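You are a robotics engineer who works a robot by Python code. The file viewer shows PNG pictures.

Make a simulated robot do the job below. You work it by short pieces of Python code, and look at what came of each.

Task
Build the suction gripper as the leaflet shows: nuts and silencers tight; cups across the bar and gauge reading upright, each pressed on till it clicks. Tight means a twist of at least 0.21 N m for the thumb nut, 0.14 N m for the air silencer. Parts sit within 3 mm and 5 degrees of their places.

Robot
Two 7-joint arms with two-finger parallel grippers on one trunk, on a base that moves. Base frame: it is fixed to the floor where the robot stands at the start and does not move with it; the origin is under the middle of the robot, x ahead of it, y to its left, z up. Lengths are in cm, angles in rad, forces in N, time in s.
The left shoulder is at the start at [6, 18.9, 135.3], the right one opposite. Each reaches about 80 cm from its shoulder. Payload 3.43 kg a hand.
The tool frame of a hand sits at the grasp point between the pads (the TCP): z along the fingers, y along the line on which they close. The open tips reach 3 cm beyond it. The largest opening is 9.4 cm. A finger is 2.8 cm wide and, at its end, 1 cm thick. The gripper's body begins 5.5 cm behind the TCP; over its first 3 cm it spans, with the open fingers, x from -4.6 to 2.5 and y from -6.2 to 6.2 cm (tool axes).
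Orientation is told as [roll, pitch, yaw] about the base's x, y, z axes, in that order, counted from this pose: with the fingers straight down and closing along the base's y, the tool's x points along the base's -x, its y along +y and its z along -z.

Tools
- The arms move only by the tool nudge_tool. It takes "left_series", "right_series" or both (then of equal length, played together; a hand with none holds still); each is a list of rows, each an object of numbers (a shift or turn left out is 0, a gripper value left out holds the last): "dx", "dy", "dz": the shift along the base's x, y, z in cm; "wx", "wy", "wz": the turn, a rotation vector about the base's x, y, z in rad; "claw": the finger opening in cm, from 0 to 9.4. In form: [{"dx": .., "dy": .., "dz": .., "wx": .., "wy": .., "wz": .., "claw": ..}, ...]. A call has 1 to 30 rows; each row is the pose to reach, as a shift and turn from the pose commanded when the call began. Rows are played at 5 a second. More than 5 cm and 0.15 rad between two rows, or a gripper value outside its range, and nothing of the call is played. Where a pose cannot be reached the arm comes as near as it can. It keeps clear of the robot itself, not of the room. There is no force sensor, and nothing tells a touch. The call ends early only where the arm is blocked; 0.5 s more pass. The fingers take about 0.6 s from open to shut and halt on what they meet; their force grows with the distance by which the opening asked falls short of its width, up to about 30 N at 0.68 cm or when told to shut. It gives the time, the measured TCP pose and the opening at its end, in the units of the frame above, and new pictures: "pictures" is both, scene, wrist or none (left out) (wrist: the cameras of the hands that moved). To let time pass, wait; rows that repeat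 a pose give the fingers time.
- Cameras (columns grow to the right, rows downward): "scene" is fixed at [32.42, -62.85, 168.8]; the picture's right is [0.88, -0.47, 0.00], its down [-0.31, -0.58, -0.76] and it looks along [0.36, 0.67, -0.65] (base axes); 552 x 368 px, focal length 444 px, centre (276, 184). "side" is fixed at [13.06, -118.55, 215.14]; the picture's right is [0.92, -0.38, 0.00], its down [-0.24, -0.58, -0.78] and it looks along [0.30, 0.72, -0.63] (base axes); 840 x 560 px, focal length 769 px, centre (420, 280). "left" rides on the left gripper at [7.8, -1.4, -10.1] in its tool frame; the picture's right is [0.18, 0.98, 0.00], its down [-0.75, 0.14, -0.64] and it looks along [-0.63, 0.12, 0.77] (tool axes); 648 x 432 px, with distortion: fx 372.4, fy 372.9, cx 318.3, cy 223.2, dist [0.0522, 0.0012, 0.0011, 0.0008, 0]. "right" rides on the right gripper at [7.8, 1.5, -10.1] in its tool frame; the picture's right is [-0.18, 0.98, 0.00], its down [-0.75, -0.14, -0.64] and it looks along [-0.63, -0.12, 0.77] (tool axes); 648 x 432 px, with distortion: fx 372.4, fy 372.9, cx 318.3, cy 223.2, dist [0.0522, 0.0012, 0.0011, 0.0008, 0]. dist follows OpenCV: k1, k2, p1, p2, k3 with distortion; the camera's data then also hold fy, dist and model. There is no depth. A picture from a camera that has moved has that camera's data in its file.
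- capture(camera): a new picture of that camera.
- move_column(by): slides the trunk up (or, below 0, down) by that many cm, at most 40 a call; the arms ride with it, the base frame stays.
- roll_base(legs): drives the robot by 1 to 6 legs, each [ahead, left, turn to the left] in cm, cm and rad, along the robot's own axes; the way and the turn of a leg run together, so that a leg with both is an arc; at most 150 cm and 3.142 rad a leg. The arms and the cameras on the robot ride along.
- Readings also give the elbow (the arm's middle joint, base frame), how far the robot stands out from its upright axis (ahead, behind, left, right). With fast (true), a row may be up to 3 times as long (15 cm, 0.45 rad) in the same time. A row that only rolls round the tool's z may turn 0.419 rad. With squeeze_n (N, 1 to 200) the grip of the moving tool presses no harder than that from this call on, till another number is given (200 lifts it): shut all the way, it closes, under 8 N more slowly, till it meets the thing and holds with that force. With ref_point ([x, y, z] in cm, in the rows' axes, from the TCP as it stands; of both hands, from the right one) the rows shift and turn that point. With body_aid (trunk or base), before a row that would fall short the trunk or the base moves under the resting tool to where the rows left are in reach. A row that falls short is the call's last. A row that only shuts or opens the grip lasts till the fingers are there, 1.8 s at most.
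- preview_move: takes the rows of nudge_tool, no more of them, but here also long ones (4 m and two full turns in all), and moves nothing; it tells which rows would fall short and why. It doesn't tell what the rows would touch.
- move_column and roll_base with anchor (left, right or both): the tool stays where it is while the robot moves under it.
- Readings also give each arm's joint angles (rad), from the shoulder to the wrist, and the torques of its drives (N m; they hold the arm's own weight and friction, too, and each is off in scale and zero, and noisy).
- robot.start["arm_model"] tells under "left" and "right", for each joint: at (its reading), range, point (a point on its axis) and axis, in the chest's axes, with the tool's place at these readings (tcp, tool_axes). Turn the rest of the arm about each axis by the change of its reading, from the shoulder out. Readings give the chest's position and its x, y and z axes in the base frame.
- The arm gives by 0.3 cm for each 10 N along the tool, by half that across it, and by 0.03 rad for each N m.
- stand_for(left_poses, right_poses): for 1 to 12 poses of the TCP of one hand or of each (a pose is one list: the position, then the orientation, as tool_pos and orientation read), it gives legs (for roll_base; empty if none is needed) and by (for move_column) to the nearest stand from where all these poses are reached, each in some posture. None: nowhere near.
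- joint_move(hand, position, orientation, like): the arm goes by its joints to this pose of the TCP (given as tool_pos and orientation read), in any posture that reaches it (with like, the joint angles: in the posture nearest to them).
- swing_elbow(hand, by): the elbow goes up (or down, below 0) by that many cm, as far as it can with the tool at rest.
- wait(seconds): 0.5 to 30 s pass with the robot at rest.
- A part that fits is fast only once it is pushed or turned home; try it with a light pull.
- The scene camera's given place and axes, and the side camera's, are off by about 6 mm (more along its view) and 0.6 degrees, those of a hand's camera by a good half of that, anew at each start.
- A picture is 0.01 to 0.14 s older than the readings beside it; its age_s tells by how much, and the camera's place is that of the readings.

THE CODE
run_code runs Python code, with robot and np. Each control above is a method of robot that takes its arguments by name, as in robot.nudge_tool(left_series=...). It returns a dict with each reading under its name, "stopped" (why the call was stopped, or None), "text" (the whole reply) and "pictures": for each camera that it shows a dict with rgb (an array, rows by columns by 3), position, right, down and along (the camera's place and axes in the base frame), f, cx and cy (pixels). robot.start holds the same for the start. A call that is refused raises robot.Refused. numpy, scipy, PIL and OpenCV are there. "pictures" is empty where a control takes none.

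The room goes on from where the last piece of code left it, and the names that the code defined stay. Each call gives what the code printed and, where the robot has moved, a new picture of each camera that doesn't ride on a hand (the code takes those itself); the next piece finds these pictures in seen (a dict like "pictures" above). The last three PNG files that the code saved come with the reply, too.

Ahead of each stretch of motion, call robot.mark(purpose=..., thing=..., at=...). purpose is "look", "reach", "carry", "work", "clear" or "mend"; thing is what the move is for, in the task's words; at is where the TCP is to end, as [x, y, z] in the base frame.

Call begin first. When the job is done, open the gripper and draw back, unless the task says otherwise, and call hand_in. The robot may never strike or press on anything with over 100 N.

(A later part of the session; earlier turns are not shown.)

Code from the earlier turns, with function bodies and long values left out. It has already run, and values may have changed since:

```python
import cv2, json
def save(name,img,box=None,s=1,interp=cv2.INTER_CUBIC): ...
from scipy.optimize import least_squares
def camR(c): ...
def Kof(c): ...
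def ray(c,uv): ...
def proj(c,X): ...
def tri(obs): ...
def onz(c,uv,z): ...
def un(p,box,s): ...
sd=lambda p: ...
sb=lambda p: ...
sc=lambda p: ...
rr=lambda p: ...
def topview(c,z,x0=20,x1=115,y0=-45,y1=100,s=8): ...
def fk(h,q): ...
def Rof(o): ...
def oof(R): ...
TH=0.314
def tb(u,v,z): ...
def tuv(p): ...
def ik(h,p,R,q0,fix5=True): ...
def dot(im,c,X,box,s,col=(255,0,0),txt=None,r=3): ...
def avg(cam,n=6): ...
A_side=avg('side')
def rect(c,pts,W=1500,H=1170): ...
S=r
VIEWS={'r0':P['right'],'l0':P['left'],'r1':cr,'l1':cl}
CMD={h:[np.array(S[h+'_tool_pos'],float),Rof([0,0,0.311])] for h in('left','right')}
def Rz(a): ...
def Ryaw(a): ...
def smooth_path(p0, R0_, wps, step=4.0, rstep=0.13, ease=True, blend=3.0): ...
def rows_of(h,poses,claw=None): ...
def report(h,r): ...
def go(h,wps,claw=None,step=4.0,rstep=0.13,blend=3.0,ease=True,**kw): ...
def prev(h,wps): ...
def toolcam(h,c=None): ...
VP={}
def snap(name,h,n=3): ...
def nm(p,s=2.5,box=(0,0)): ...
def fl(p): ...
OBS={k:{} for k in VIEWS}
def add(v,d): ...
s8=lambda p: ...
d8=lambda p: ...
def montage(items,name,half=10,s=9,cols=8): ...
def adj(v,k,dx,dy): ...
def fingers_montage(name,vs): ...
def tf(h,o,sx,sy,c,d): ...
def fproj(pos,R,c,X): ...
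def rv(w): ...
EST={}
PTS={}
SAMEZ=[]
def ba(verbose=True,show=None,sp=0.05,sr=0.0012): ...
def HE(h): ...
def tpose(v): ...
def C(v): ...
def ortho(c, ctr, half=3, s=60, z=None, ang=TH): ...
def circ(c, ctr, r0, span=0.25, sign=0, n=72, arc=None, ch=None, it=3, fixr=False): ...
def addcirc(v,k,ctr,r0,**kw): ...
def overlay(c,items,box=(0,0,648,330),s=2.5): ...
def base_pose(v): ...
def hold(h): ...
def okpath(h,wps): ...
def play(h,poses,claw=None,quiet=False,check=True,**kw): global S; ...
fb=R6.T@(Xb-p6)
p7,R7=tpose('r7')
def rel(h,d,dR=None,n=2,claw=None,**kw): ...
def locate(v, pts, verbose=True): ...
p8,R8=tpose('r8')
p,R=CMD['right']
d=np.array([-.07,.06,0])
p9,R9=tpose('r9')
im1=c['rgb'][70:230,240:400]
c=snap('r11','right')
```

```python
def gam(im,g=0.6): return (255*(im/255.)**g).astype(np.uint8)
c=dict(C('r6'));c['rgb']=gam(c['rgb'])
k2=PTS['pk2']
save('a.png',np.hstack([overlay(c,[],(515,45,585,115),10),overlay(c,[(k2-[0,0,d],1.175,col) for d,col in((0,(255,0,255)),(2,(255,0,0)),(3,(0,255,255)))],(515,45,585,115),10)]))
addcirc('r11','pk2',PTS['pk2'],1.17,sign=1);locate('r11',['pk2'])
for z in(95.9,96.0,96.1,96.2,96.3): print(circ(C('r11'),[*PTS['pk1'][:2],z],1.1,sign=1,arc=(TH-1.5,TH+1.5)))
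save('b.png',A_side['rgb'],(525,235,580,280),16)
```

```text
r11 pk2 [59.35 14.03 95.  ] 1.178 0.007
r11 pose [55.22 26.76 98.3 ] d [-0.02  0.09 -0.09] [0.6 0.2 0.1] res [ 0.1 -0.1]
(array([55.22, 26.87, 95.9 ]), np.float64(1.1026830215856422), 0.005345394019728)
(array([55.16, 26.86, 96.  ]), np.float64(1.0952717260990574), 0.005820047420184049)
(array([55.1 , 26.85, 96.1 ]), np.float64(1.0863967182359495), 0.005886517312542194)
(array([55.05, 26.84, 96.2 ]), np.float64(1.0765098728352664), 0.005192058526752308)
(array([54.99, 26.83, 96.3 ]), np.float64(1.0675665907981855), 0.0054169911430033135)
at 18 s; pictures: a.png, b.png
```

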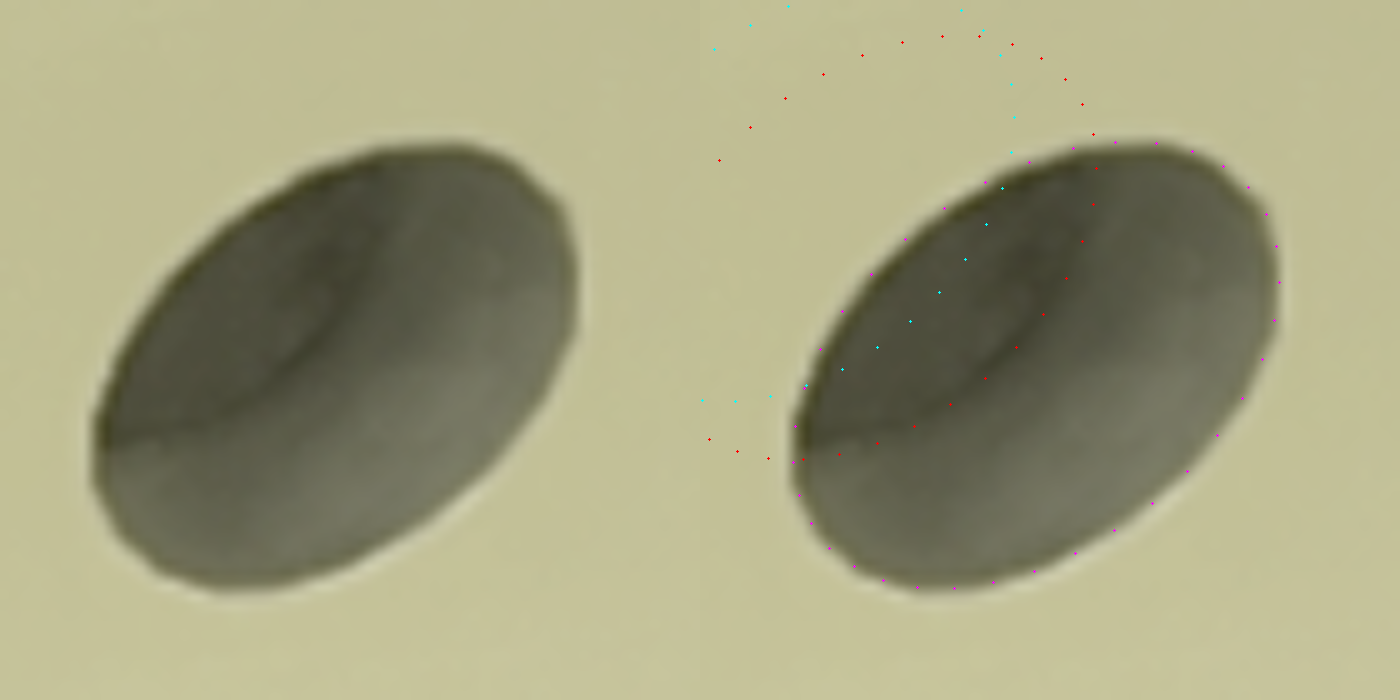

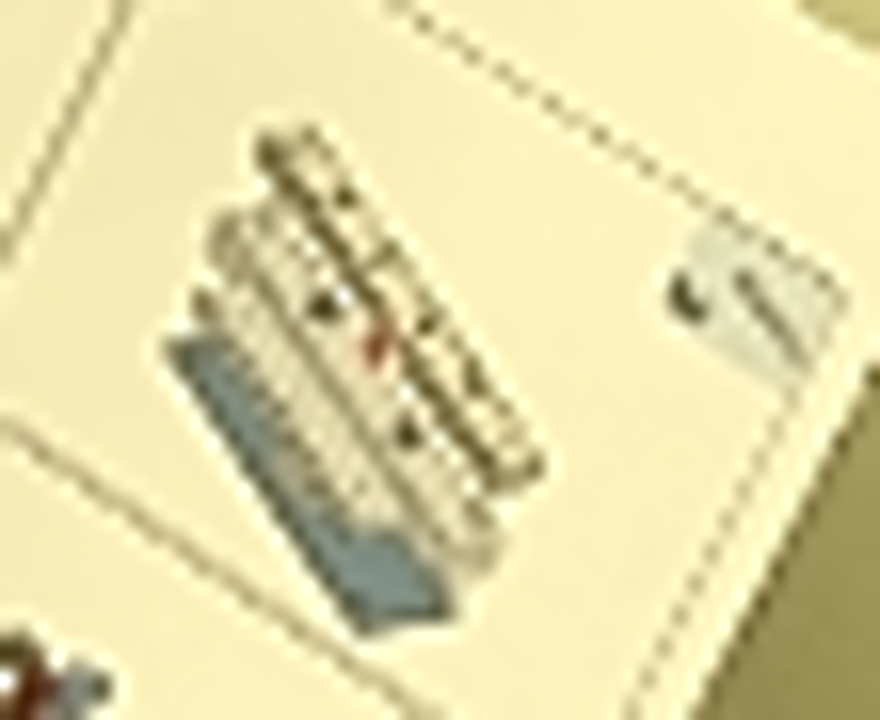

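```python
CMD['right'][0]=CMD['right'][0]+np.array([-.1,-.05,-.15])
p,R=CMD['right'];f=PTS['f2']
robot.mark(purpose="reach",thing="second filter",at=[float(f[0]),float(f[1]),91.9])
go('right',[([p[0],p[1],102.7],R),(tb(19,-21,102.7),Ryaw(TH)),([f[0],f[1],98.5],Ryaw(TH)),([f[0],f[1],95],Ryaw(TH))],blend=3)
c=snap('r12','right')
X=addcirc('r12','f2',PTS['f2'],1.1,sign=1)
save('a.png',overlay(C('r12'),[(X,1.1,(255,0,255))]))
```

```text
right t 22.1 pos [ 66.48 -18.31  95.09] err [ 0.01 -0.2   0.09] rerr [ 1. -1. -5.] open 4.59 stop None
   q [0.998, 0.986, 0.466, 1.703, -0.119, -0.014, -0.88] tau [-0.3, -12.47, -6.03, -0.68, 0.03, -0.05, 0.1]
r12 cam-derived TCP [ 66.52 -18.29  95.13] minus cmd [ 0.05 -0.19  0.13] [ 0.7  0.5 -6.5]
r12 f2 [ 66.46 -18.09  90.03] 1.115 0.014
at 22 s; pictures: scene, side, a.png
```

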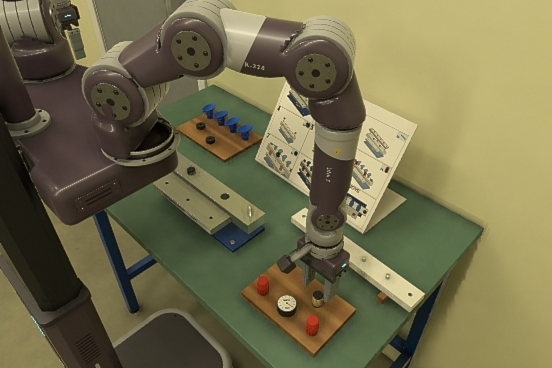

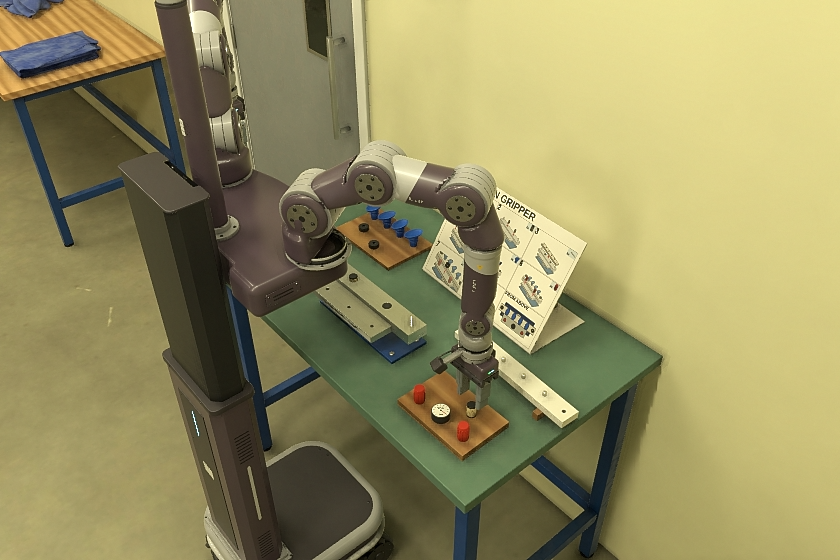

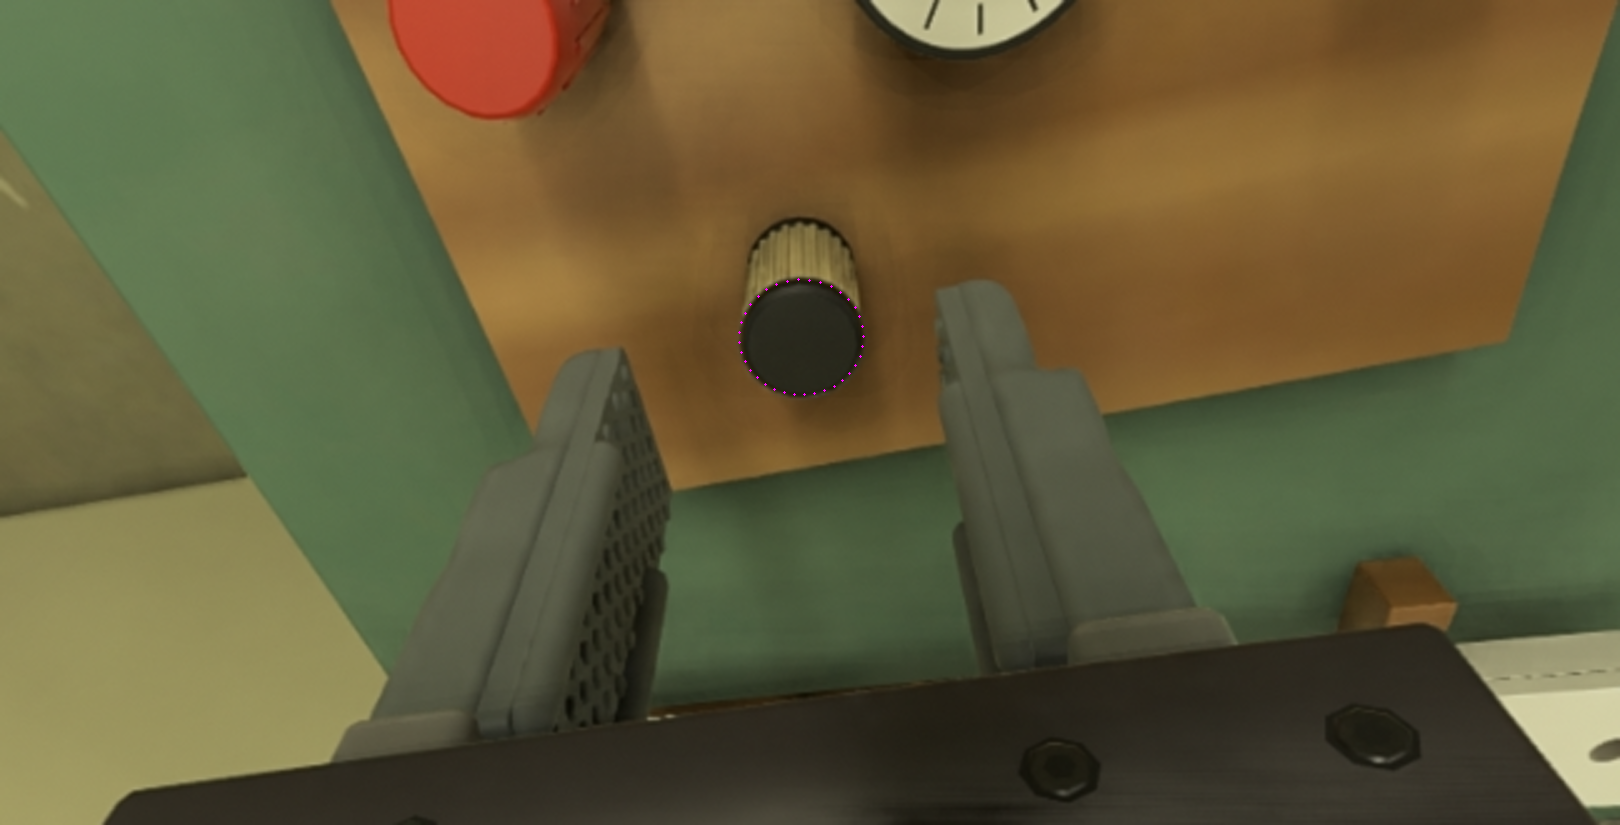

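```python
add('r12',{'trR_fl':nm((1506,342))})
p12,_=tpose('r12');p,R=CMD['right']
d=np.array([X[0]+.06,X[1]+.02,92.05])-p12
play('right',[(p+d*[.8,.8,.45],R),(p+d*[1,1,.85],R),(p+d,R)])
c=snap('r13','right');X=addcirc('r13','f2',PTS['f2'],1.1,sign=1);p13,R13=tpose('r13');print('in tool',R13.T@(X-p13))
assert np.abs((R13.T@(X-p13))[:2]).max()<.35
play('right',[hold('right')],claw=0,squeeze_n=15)
assert 1.9<S['right_opening']<2.3
p,R=CMD['right'];k=PTS['pk2']
robot.mark(purpose="carry",thing="second filter into the right pocket",at=[float(k[0]),float(k[1]),98.3])
go('right',[([p[0],p[1],98],R),(tb(21.5,-23,104.3),Ryaw(TH)),(tb(21.5,-13,104),Ryaw(TH)),([k[0]+.1,k[1],101.6],Ryaw(TH))],blend=3)
c=snap('r14','right')
save('a.png',c['rgb'],(0,0,648,330),2.5)
```

```text
right t 23.1 pos [ 66.64 -17.97  92.15] err [ 0.14 -0.03  0.17] rerr [ 2. -0. -5.] open 4.59 stop None
   q [0.991, 1.04, 0.539, 1.587, -0.124, -0.023, -0.866] tau [0.21, -13.61, -6.28, -0.54, 0.11, -0.05, 0.02]
r13 cam-derived TCP [ 66.65 -17.91  92.14] minus cmd [0.15 0.03 0.16] [ 3.4  0.7 -4.1]
r13 f2 [ 66.55 -18.09  90.03] 1.133 0.022
in tool [ 0.1  -0.13  2.06]
right t 24.5 pos [ 66.62 -17.98  92.17] err [ 0.12 -0.04  0.19] rerr [ 3.  4. -7.] open 2.07 stop None
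   q [0.991, 1.03, 0.56, 1.571, -0.11, -0.016, -0.878] tau [-0.42, -12.67, -6.09, -0.82, 0.09, 0.14, 0.01]
right t 27.4 pos [ 59.18  14.24 101.6 ] err [-0.17  0.03  0.  ] rerr [ 3.  4. -7.] open 2.06 stop None
   q [-0.269, 0.649, 0.653, 2.129, -0.014, -0.291, 0.286] tau [-0.91, -8.87, -5.2, 0.57, -0.01, 0.09, 0.07]
r14 cam-derived TCP [ 59.29  14.3  101.62] minus cmd [-0.06  0.09  0.02] [ 3.4  1.6 -6.6]
at 27 s; pictures: scene, side, a.png
```

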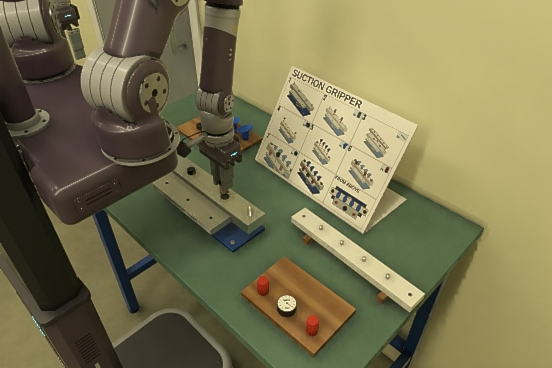

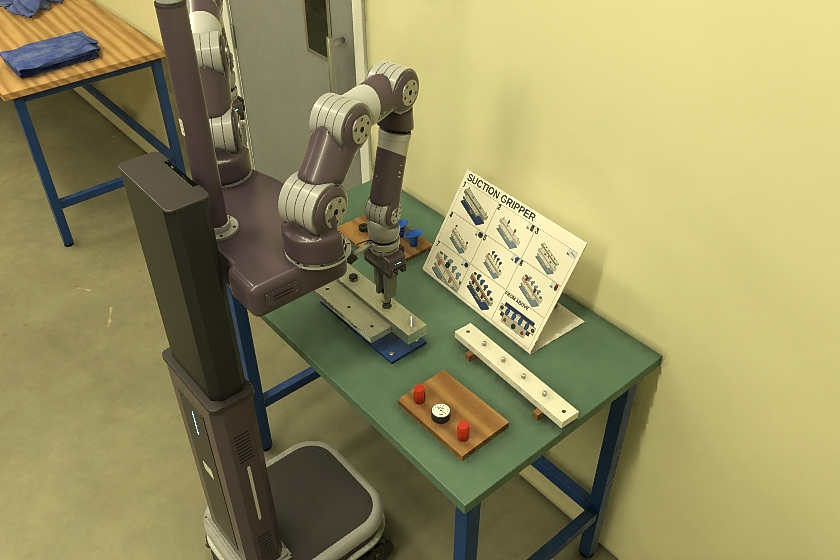

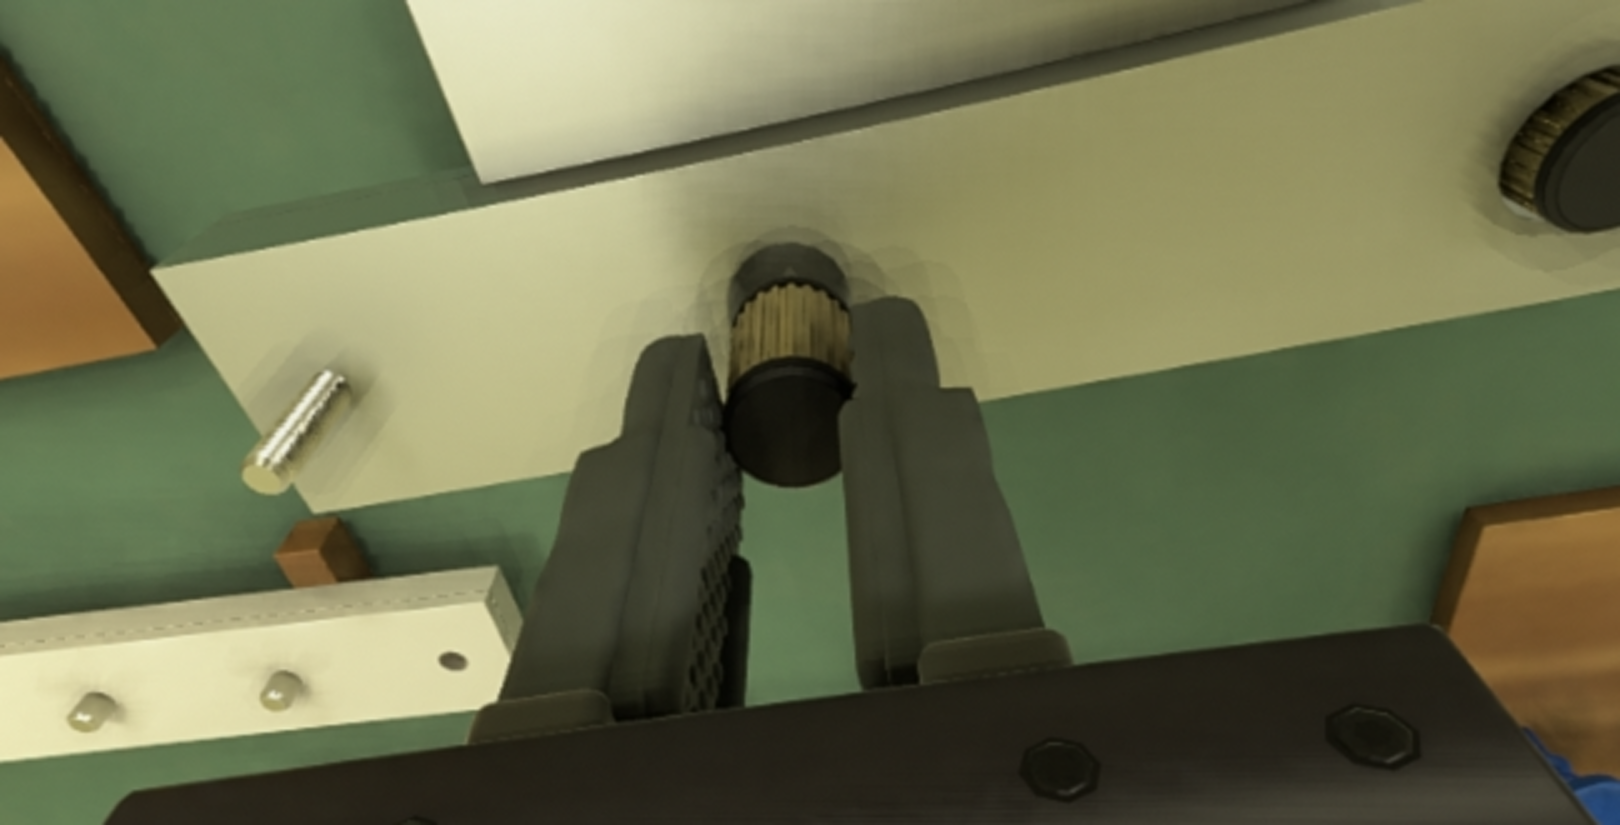

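```python
add('r14',{'bodyR_n':nm((151,270)),'bodyR_f':nm((314,513)),'stud2top':nm((264,477)),'barh1':nm((453,661)),'barL_n':nm((485,599)),'trL_nr':nm((1479,526)),'trR_fl':nm((158,347)),'shR_f':nm((481,183))})
add('r6',{'shR_f':nm((1107,102))})
SAMEZ[5].append('shR_f')
addcirc('r14','pk2',PTS['pk2'],1.175,sign=1,arc=(TH+np.pi-1.2,TH+np.pi+1.2),fixr=True)
ba(show=['pk1','pk2','stud2top','stud1top','shR_f','barh1','barh2'],sp=0.07,sr=0.002)
p14,R14=tpose('r14')
Xt,rb,e=circ(C('r14'),p14+R14@np.array([.1,0,2.2]),1.1,sign=1,arc=(TH-1.2,TH+.9),fixr=True);ft=R14.T@(Xt-p14);print(ft,rb,e)
fb=np.array([ft[0]-.03,0,5.35])
print('bottom',p14+R14@fb,'pocket',onz(C('r14'),OBS['r14']['pk2'],PTS['pk2'][2]))
c=dict(C('r14'));c['rgb']=gam(c['rgb'])
save('a.png',overlay(c,[(PTS['pk2'],1.17,(255,0,255)),(p14+R14@fb,1.1,(0,255,255))],(260,70,370,210),8))
```

```text
r14 pk2 [59.3  14.19 95.  ] 1.175 0.006
side [-0.04  0.61 -0.23] [ 3.95 -1.5   0.37] sd [0.4  0.27 0.42]
scene [ 0.39 -0.14  0.18] [-3.55 -0.79  7.8 ] sd [0.27 0.17 0.26]
right [-0.39  0.03 -0.09] [-1.66  6.58  5.03] sd [0.06 0.02 0.1 ]
left [-0.3  -0.15  0.22] [-1.78 -3.54 -1.4 ] sd [0.06 0.03 0.09]
geo [ 1.38  3.    0.13  2.42 -6.5   2.2   4.01]
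barh1 [76.3   4.38 88.98] uv [ 31.84 -20.77] sd [0.08 0.04 0.11]
barh2 [ 84.45 -26.58  88.98] uv [ 30.03 -52.73] sd [0.1  0.06 0.11]
stud2top [62.09  5.33 98.25] uv [ 18.62 -15.48] sd [0.06 0.04 0.1 ]
pk1 [55.12 26.89 95.08] uv [18.65  7.18] sd [0.07 0.04 0.1 ]
pk2 [59.24 14.16 95.08] uv [18.64 -6.2 ] sd [0.06 0.03 0.1 ]
shR_f [58.14  8.27 93.87] uv [ 15.77 -11.46] sd [0.06 0.04 0.12]
stud1top [52.28 35.76 98.25] uv [18.69 16.5 ] sd [0.07 0.07 0.11]
[-0.07 -0.02  2.2 ] 1.1 0.00615008963832242
bottom [59.33 14.26 96.26] pocket [59.24 14.15 95.08]
at 27 s; pictures: a.png
```

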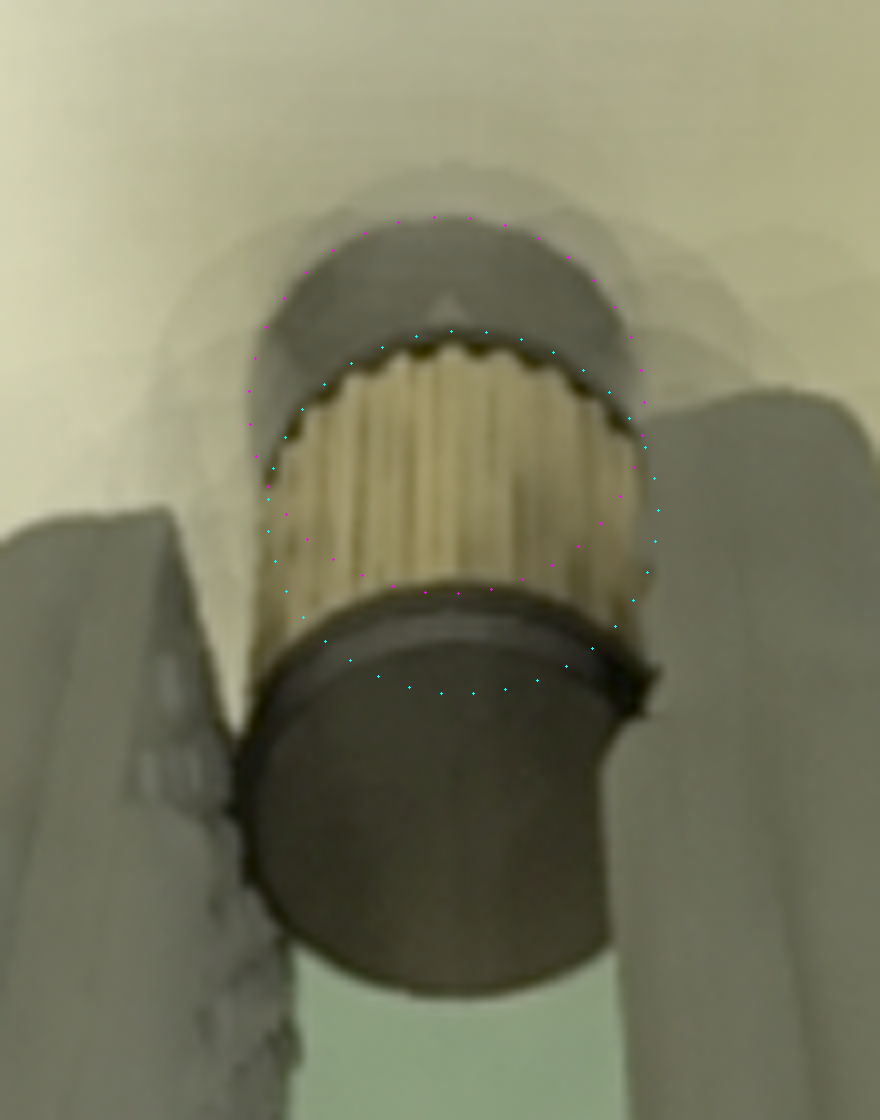

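```python
p,R=CMD['right'];d=np.array([-.1,-.08,-.9])
play('right',[(p+d*[1,1,.55],R),(p+d,R)])
c=snap('r15','right')
addcirc('r15','pk2',PTS['pk2'],1.175,sign=1,span=.15,arc=(TH+np.pi-1.1,TH+np.pi+1.1),fixr=True)
locate('r15',['pk2'])
p15,R15=tpose('r15');e=PTS['pk2']-(p15+R15@fb);print('err',e)
c=dict(C('r15'));c['rgb']=gam(c['rgb'])
save('a.png',overlay(c,[(PTS['pk2'],1.17,(255,0,255)),(p15+R15@fb,1.1,(0,255,255))],(260,70,370,210),8))
```

```text
right t 29.0 pos [ 59.15  14.02 100.78] err [-0.1  -0.11  0.08] rerr [ 1.  3. -7.] open 2.06 stop None
   q [-0.267, 0.679, 0.667, 2.108, -0.012, -0.311, 0.283] tau [0.32, -10.24, -4.65, 1.47, 0.1, -0.04, 0.04]
r15 cam-derived TCP [ 59.2   14.14 100.72] minus cmd [-0.04  0.01  0.02] [ 1.2  2.  -5.6]
r15 pk2 [59.32 14.15 95.08] 1.175 0.013
r15 pose [ 59.14  14.11 100.7 ] d [-0.06  0.01 -0.03] [0.  0.1 0. ] res [ 0.  -0.1]
err [ 0.02  0.01 -0.28]
at 29 s; pictures: scene, side, a.png
```

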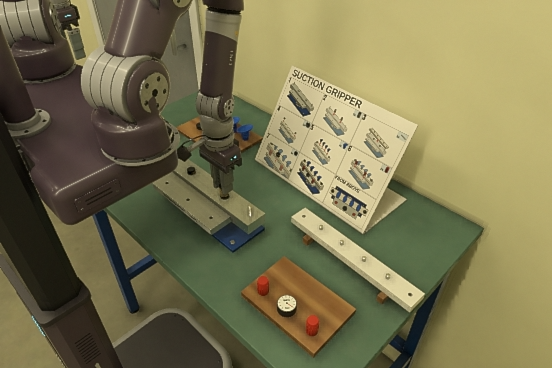

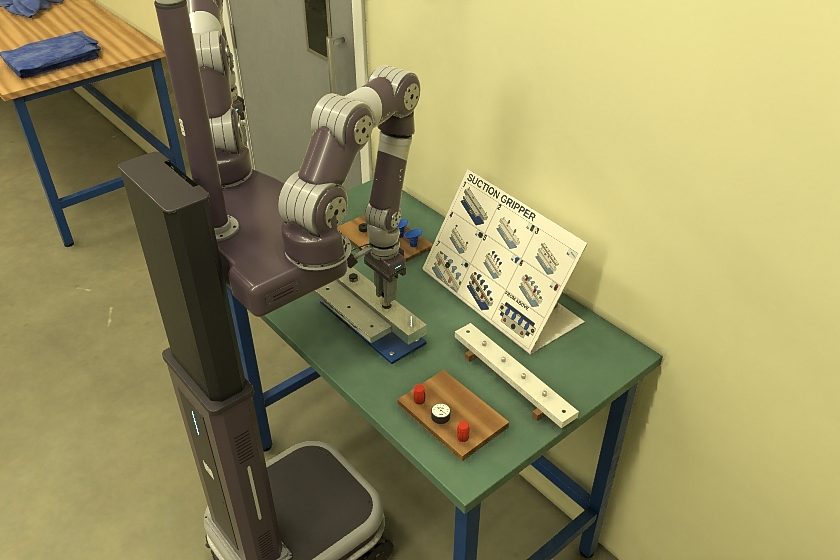

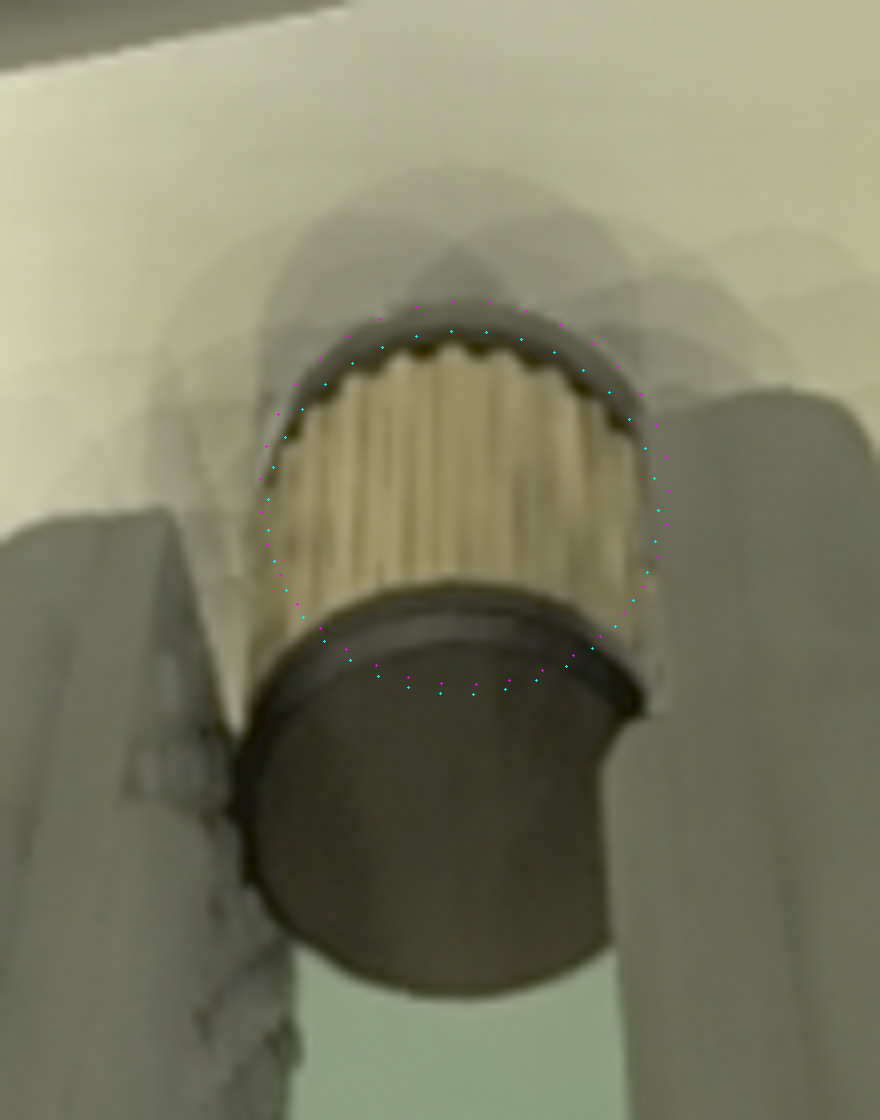

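```python
p,R=CMD['right']
play('right',[(p+[0,0,-z],R) for z in(.35,.8,1.5,2.1,2.4)])
c=snap('r16','right');im1=c['rgb'][70:230,240:400]
p16,R16=tpose('r16')
Xt,rb,e=circ(C('r16'),p16+R16@ft,1.1,sign=1,arc=(TH-1.2,TH+.9),fixr=True);print(R16.T@(Xt-p16),ft)
save('a.png',im1,s=5)
```

```text
right t 30.3 pos [59.75 14.22 98.96] err [0.5  0.09 0.66] rerr [  8. -12.  -4.] open 2.12 stop None
   q [-0.26, 0.742, 0.688, 2.046, -0.003, -0.351, 0.267] tau [-1.26, -2.27, 2.1, 6.26, -0.15, 2.63, 0.04]
r16 cam-derived TCP [59.79 14.48 98.71] minus cmd [0.54 0.35 0.41] [  8.2 -12.5  -3.4]
[ 0.12 -0.17  2.2 ] [-0.07 -0.02  2.2 ]
at 30 s; pictures: scene, side, a.png
```

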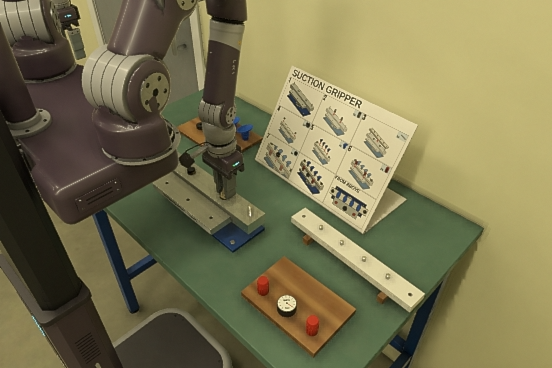

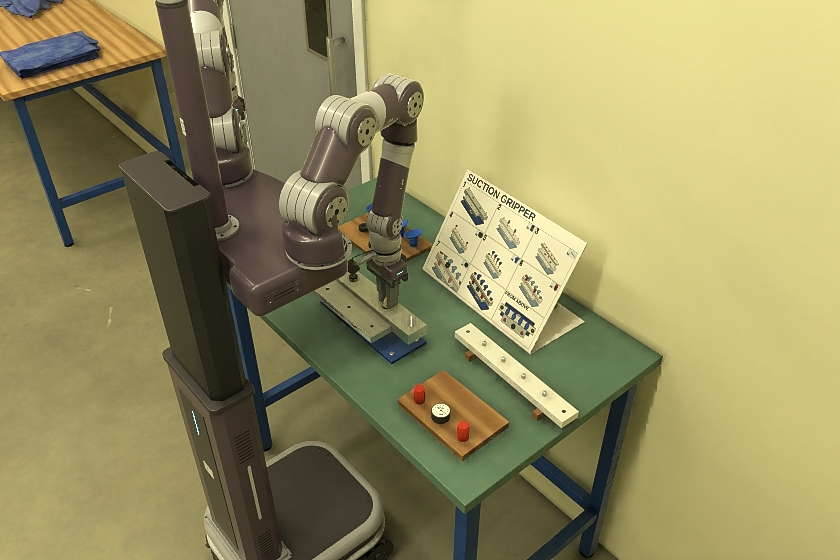

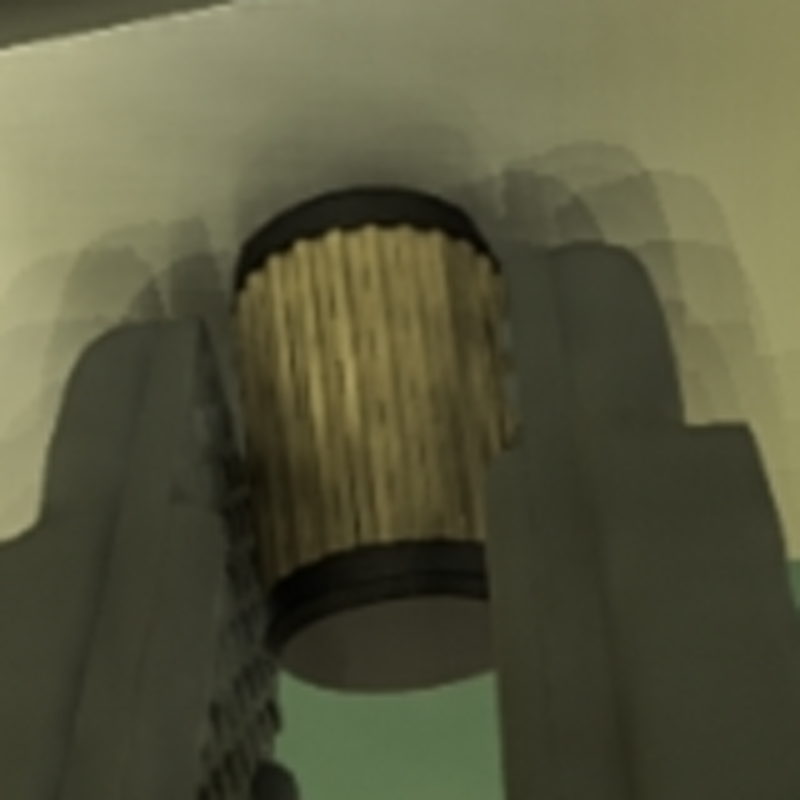

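```python
VP['r16']['cmd']=None
p,R=CMD['right']
robot.mark(purpose="mend",thing="second filter, tipped in the grip",at=[float(x) for x in p+[0,0,3]])
play('right',[(p+[0,0,z],R) for z in(.8,2,3)])
c=snap('r17','right');cs=avg('scene',4);cd=avg('side',4);VIEWS['scene17']=cs;VIEWS['side17']=cd
save('a.png',gam(c['rgb'][70:230,240:400]),s=6)
save('b.png',np.hstack([cs['rgb'][165:215,200:250],cd['rgb'][275:325,362:412]]),s=14)
```

```text
right t 31.3 pos [ 59.17  14.1  101.35] err [-0.08 -0.03  0.05] rerr [ 0.  2. -8.] open 2.09 stop None
   q [-0.264, 0.654, 0.663, 2.121, -0.012, -0.297, 0.279] tau [-0.41, -9.02, -4.69, 0.99, 0.07, 0.08, 0.01]
r17 cam-derived TCP [ 59.2   14.1  101.15] minus cmd [-0.05 -0.03 -0.15] [ 0.1  3.3 -4.8]
at 31 s; pictures: scene, side, a.png, b.png
```

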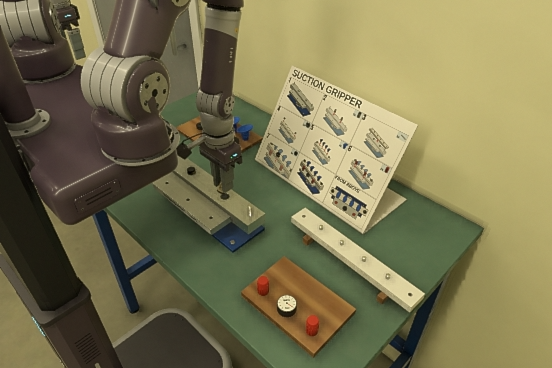

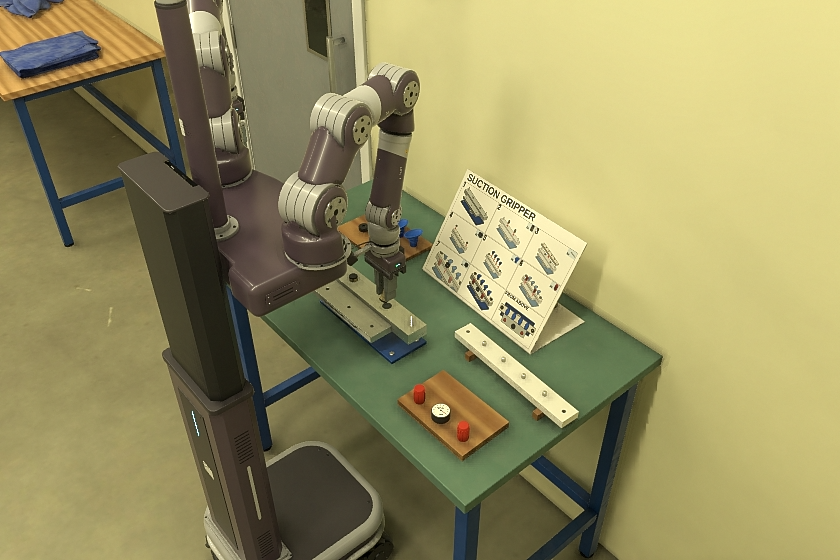

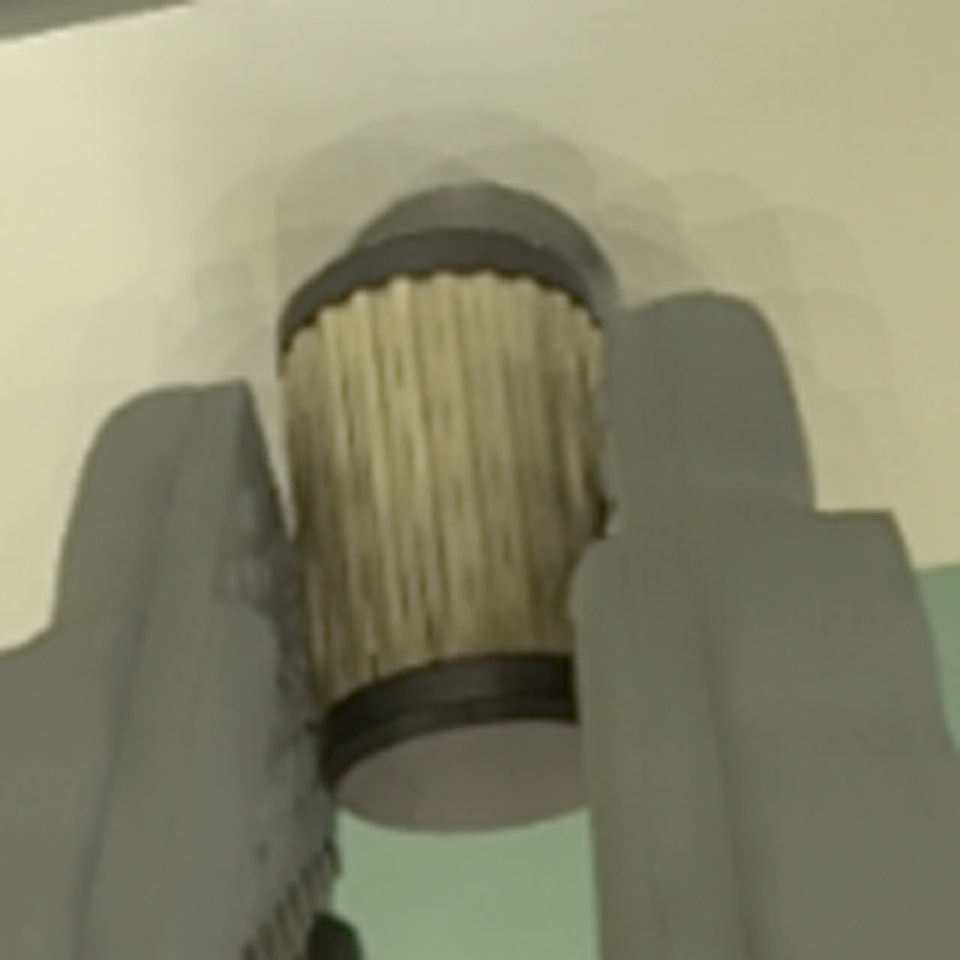

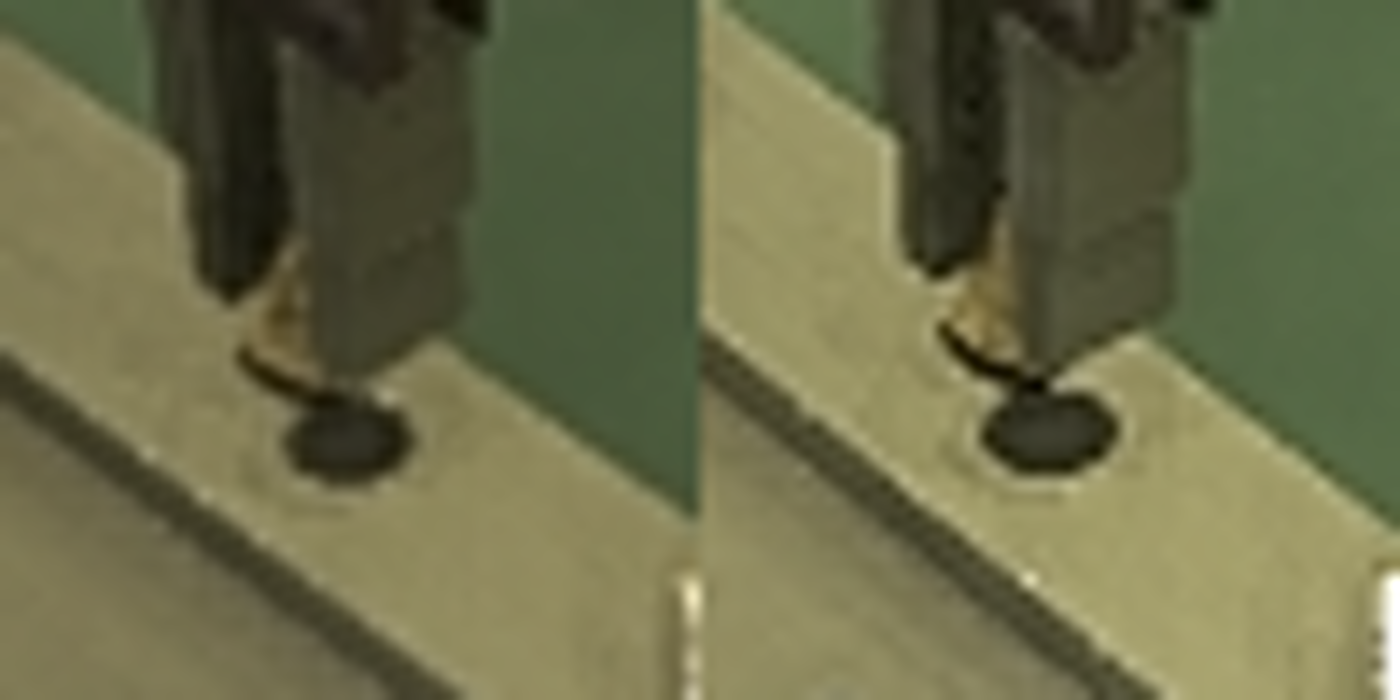

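```python
he=HE('right');heR=camR(he)
def u17(p): return un(p,(240,70),6)
bot=[u17(p) for p in[(281,335),(300,297),(350,257),(410,234),(470,227),(530,243),(580,280)]]  # lower cap, outer edge
botin=[u17(p) for p in[(290,348),(340,303),(400,277),(465,272),(530,281),(590,315)]]
topin=[u17(p) for p in[(335,708),(400,675),(470,657),(540,652)]]
topface=[u17(p) for p in[(336,795),(370,755),(440,728),(510,718),(570,722),(370,817),(440,831),(510,828),(575,810)]]
def cyl_circle(x,s,r,n=360):
    a=np.array([np.sin(x[2]),0,np.cos(x[2])]);e1=np.array([np.cos(x[2]),0,-np.sin(x[2])]);e2=np.array([0,1.,0]);th=np.linspace(0,2*np.pi,n)
    return np.array([x[0],x[3],x[1]])+s*a+r*(np.cos(th)[:,None]*e1+np.sin(th)[:,None]*e2)
def dist_to(uv,pts): return [np.min(np.linalg.norm(uv-np.array(p),axis=1)) for p in pts]
def f(x):
    pr=lambda s,r:fproj(he['position'],heR,he,cyl_circle(x,s,r,3000))
    return np.r_[dist_to(pr(1.65-x[4],1.1),bot),dist_to(pr(1.65-x[5],1.1),botin),dist_to(pr(-1.65+x[5],1.1),topin),dist_to(pr(-1.65,x[6]),topface),x[3]/.05,(x[4]-.1)/.05,(x[6]-1)/.05]
s=least_squares(f,[.3,2.2,.5,0,.1,.4,1.0],diff_step=None,x_scale=.1,method='trf',jac='3-point');
from scipy.optimize import minimize
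s2=minimize(lambda x:(f(x)**2).sum(),s.x,method='Nelder-Mead',options=dict(maxiter=2500,xatol=1e-3,fatol=1e-3))
xf=s2.x;print(np.round(xf,3),np.degrees(xf[2]),np.round(f(xf),1))
im=cv2.resize(gam(VIEWS['r17']['rgb'][70:230,240:400]),None,fx=6,fy=6,interpolation=cv2.INTER_CUBIC).copy()
for sv,r in((1.65-xf[4],1.1),(-1.65,xf[6]),(-1.65+xf[5],1.1)):
    for X in cyl_circle(xf,sv,r,40): dot(im,he,X,(240,70),6,r=2)
save('a.png',im)
p17,R17=tpose('r17');ims=[]
for v,box in(('scene17',(200,165)),('side17',(362,275))):
    im=cv2.resize(VIEWS[v]['rgb'][box[1]:box[1]+50,box[0]:box[0]+50],None,fx=14,fy=14,interpolation=cv2.INTER_CUBIC).copy()
    for X in cyl_circle(xf,1.65,1.1,24): dot(im,C(v),p17+R17@X,box,14,r=2)
    for X in cyl_circle([0,0,0,0],0,1.175,24): dot(im,C(v),PTS['pk2']+X,box,14,(0,255,255),r=2)
    for x in(-1.38,1.38):
        for y in(-1,1): dot(im,C(v),p17+R17@np.array([x,y*1.17,3]),box,14,(255,0,255),r=3)
    ims.append(im)
save('b.png',np.hstack(ims))
```

```text
[0.1  2.73 0.59 0.02 0.06 0.34 0.97] 33.624969422617504 [ 0.7  0.8  0.   0.8  1.2  0.   1.3  0.3  0.1  0.6  0.2  0.1  0.4  0.4  0.2  0.2  0.5  0.4  0.4  0.2  0.1  0.5  0.5  0.   0.3  0.1  0.4 -0.7 -0.6]
at 31 s; pictures: a.png, b.png
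```

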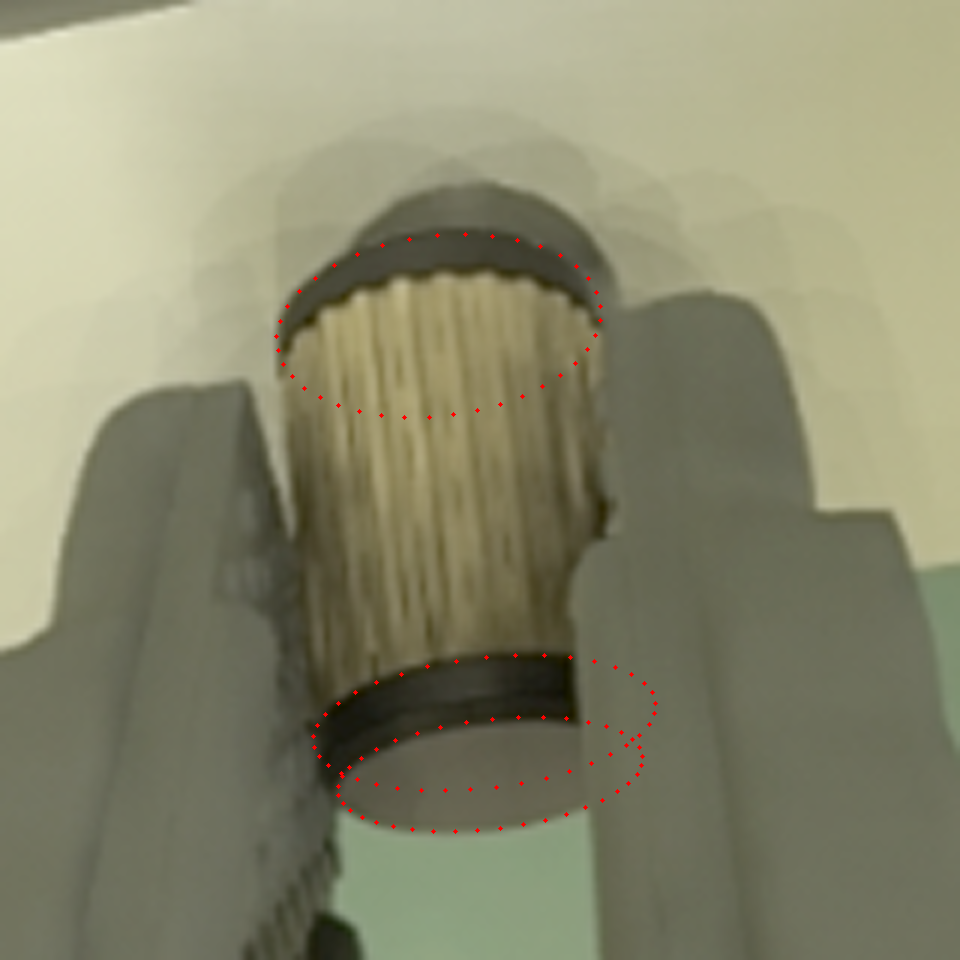

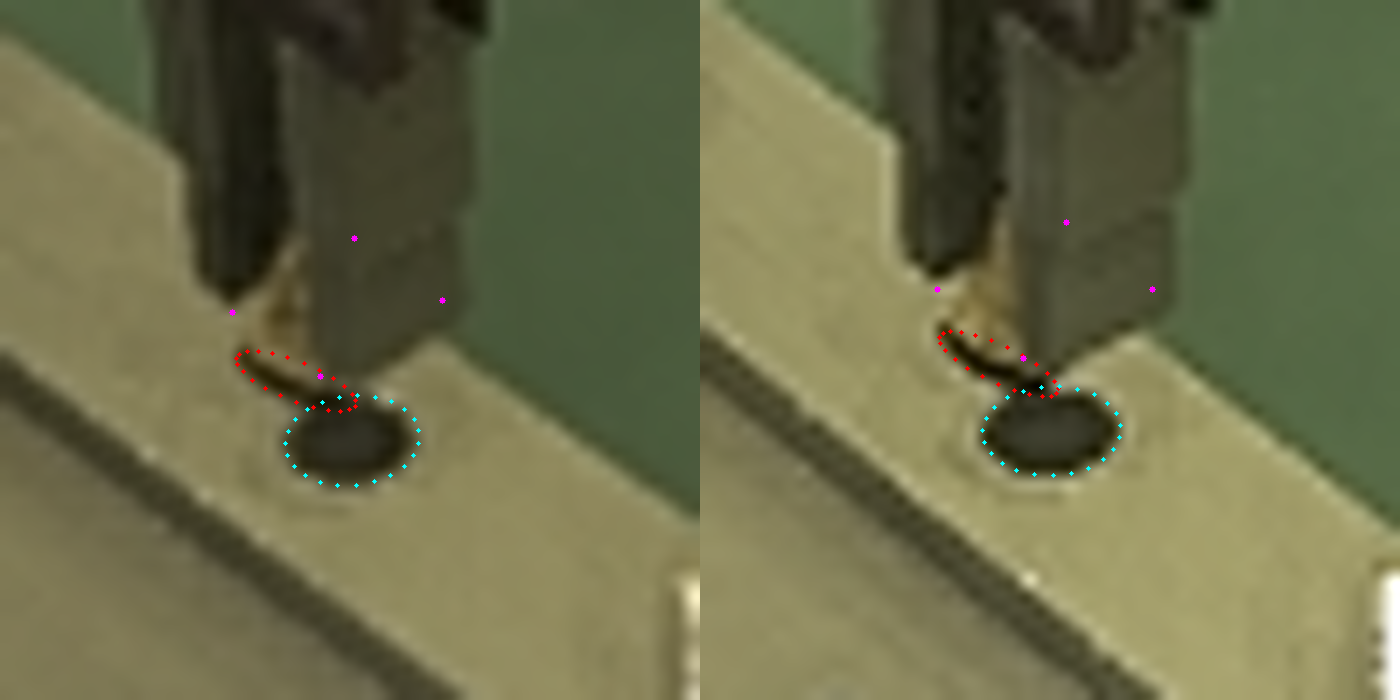

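```python
aF=np.array([np.sin(xf[2]),0,np.cos(xf[2])]);bF=np.array([xf[0],0,xf[1]])+1.65*aF
F=tb(18.65,0.5,95.08)
def tiltpose(yaw,tilt,b): 
    R=Ryaw(yaw)@rv([0,-tilt,0]);return (b-R@bF,R)
p,R=CMD['right'];b0=p+R@bF;print(b0)
for sg in(1,-1):
    wps=[tiltpose(TH+sg*np.pi/2*t,xf[2]*max(0,(t-.35)/.65),b0+(F+[0,0,1.2]-b0)*t+np.array([0,0,1.0])*np.sin(np.pi*t)) for t in np.linspace(0,1,9)[1:]]
    poses=smooth_path(p,R,wps,blend=1)
    print(sg,len(poses),okpath('right',poses+[tiltpose(TH+sg*np.pi/2,xf[2],F)])[1])
    # joint estimate
    q=np.array(S['right_joint angles']);Rc=np.array(S['chest axes']).T;pc=np.array(S['chest position'])
    for pp,RR in poses: q,e=ik('right',Rc.T@(pp-pc),Rc.T@RR,q)
    print(q,e,[tuv(pc+Rc@x) for x in fk('right',q)[2][3:]])
```

```text
[58.28 13.82 97.2 ]
1 15 every row is in reach
[ 0.02  0.82  0.7   2.01 -1.07 -0.68 -0.64] 3.3880911083536906e-06 [array([ 25.69, -12.42, 143.68]), array([ 25.62, -12.42, 134.35]), array([ 18.65, -12.28, 117.33]), array([ 18.65,  -8.41, 111.5 ])]
-1 15 every row is in reach
[-0.89  1.18 -0.01  2.03  2.39 -0.54  0.07] 5.2126306576504624e-06 [array([ 17.49,  11.88, 144.54]), array([ 19.36,  14.15, 135.68]), array([ 18.65,  13.28, 117.33]), array([ 18.65,   9.4 , 111.5 ])]
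at 31 s; pictures: scene, side
```

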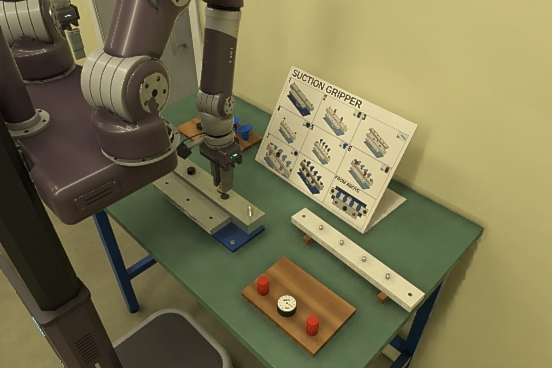

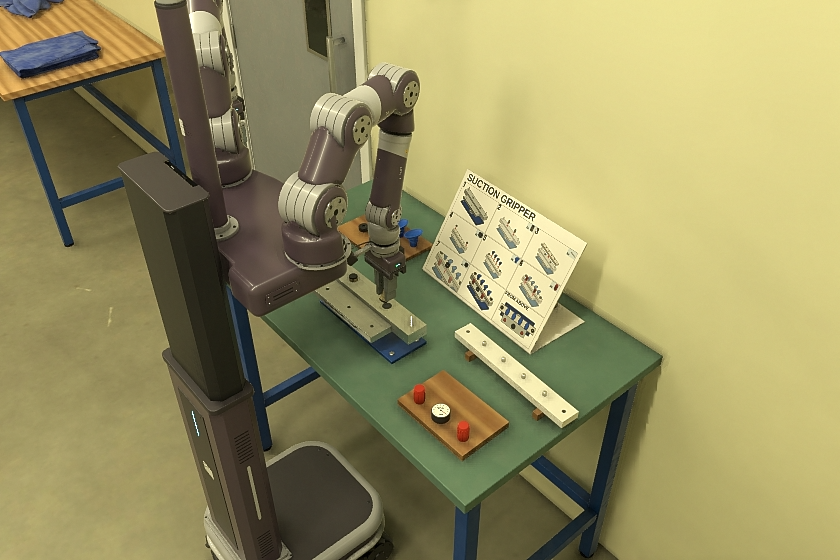

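```python
sg=1
robot.mark(purpose="mend",thing="second filter, stand it upright to grip anew",at=[float(x) for x in tiltpose(TH+np.pi/2,xf[2],F)[0]])
wps=[tiltpose(TH+sg*np.pi/2*t,xf[2]*max(0,(t-.35)/.65),b0+(F+[0,0,1.0]-b0)*t+np.array([0,0,1.0])*np.sin(np.pi*t)) for t in np.linspace(0,1,9)[1:]]
go('right',wps,blend=1)
c=snap('r18','right');VIEWS['scene18']=avg('scene',3);VIEWS['side18']=avg('side',3)
p18,R18=tpose('r18');print('bottom',tuv(p18+R18@bF),'axis',R18@aF)
im=overlay(C('r18'),[(PTS['pk1']+[0,0,1.05],1.1,(255,0,255)),(PTS['pk2'],1.175,(255,0,255)),(PTS['stud1top'],.35,(255,0,255)),(PTS['bodyL_f'],.05,(255,0,255)),(F,1.1,(0,255,255))])
save('a.png',im)
save('b.png',np.hstack([VIEWS['scene18']['rgb'][150:230,180:280],VIEWS['side18']['rgb'][255:335,340:440]]),s=8)
```

```text
right t 34.7 pos [ 57.51  19.04 100.12] err [-0.11 -0.14  0.06] rerr [-4. -1. -3.] open 2.09 stop None
   q [0.019, 0.808, 0.726, 1.991, -1.068, -0.681, -0.641] tau [-0.11, -10.11, -4.35, 1.69, -0.15, -0.6, 0.03]
r18 cam-derived TCP [ 57.66  19.17 100.09] minus cmd [ 0.03 -0.01  0.03] [-4.1 -0.2 -0.8]
bottom [18.61  0.45 96.11] axis [ 0. -0. -1.]
at 35 s; pictures: scene, side, a.png, b.png
```

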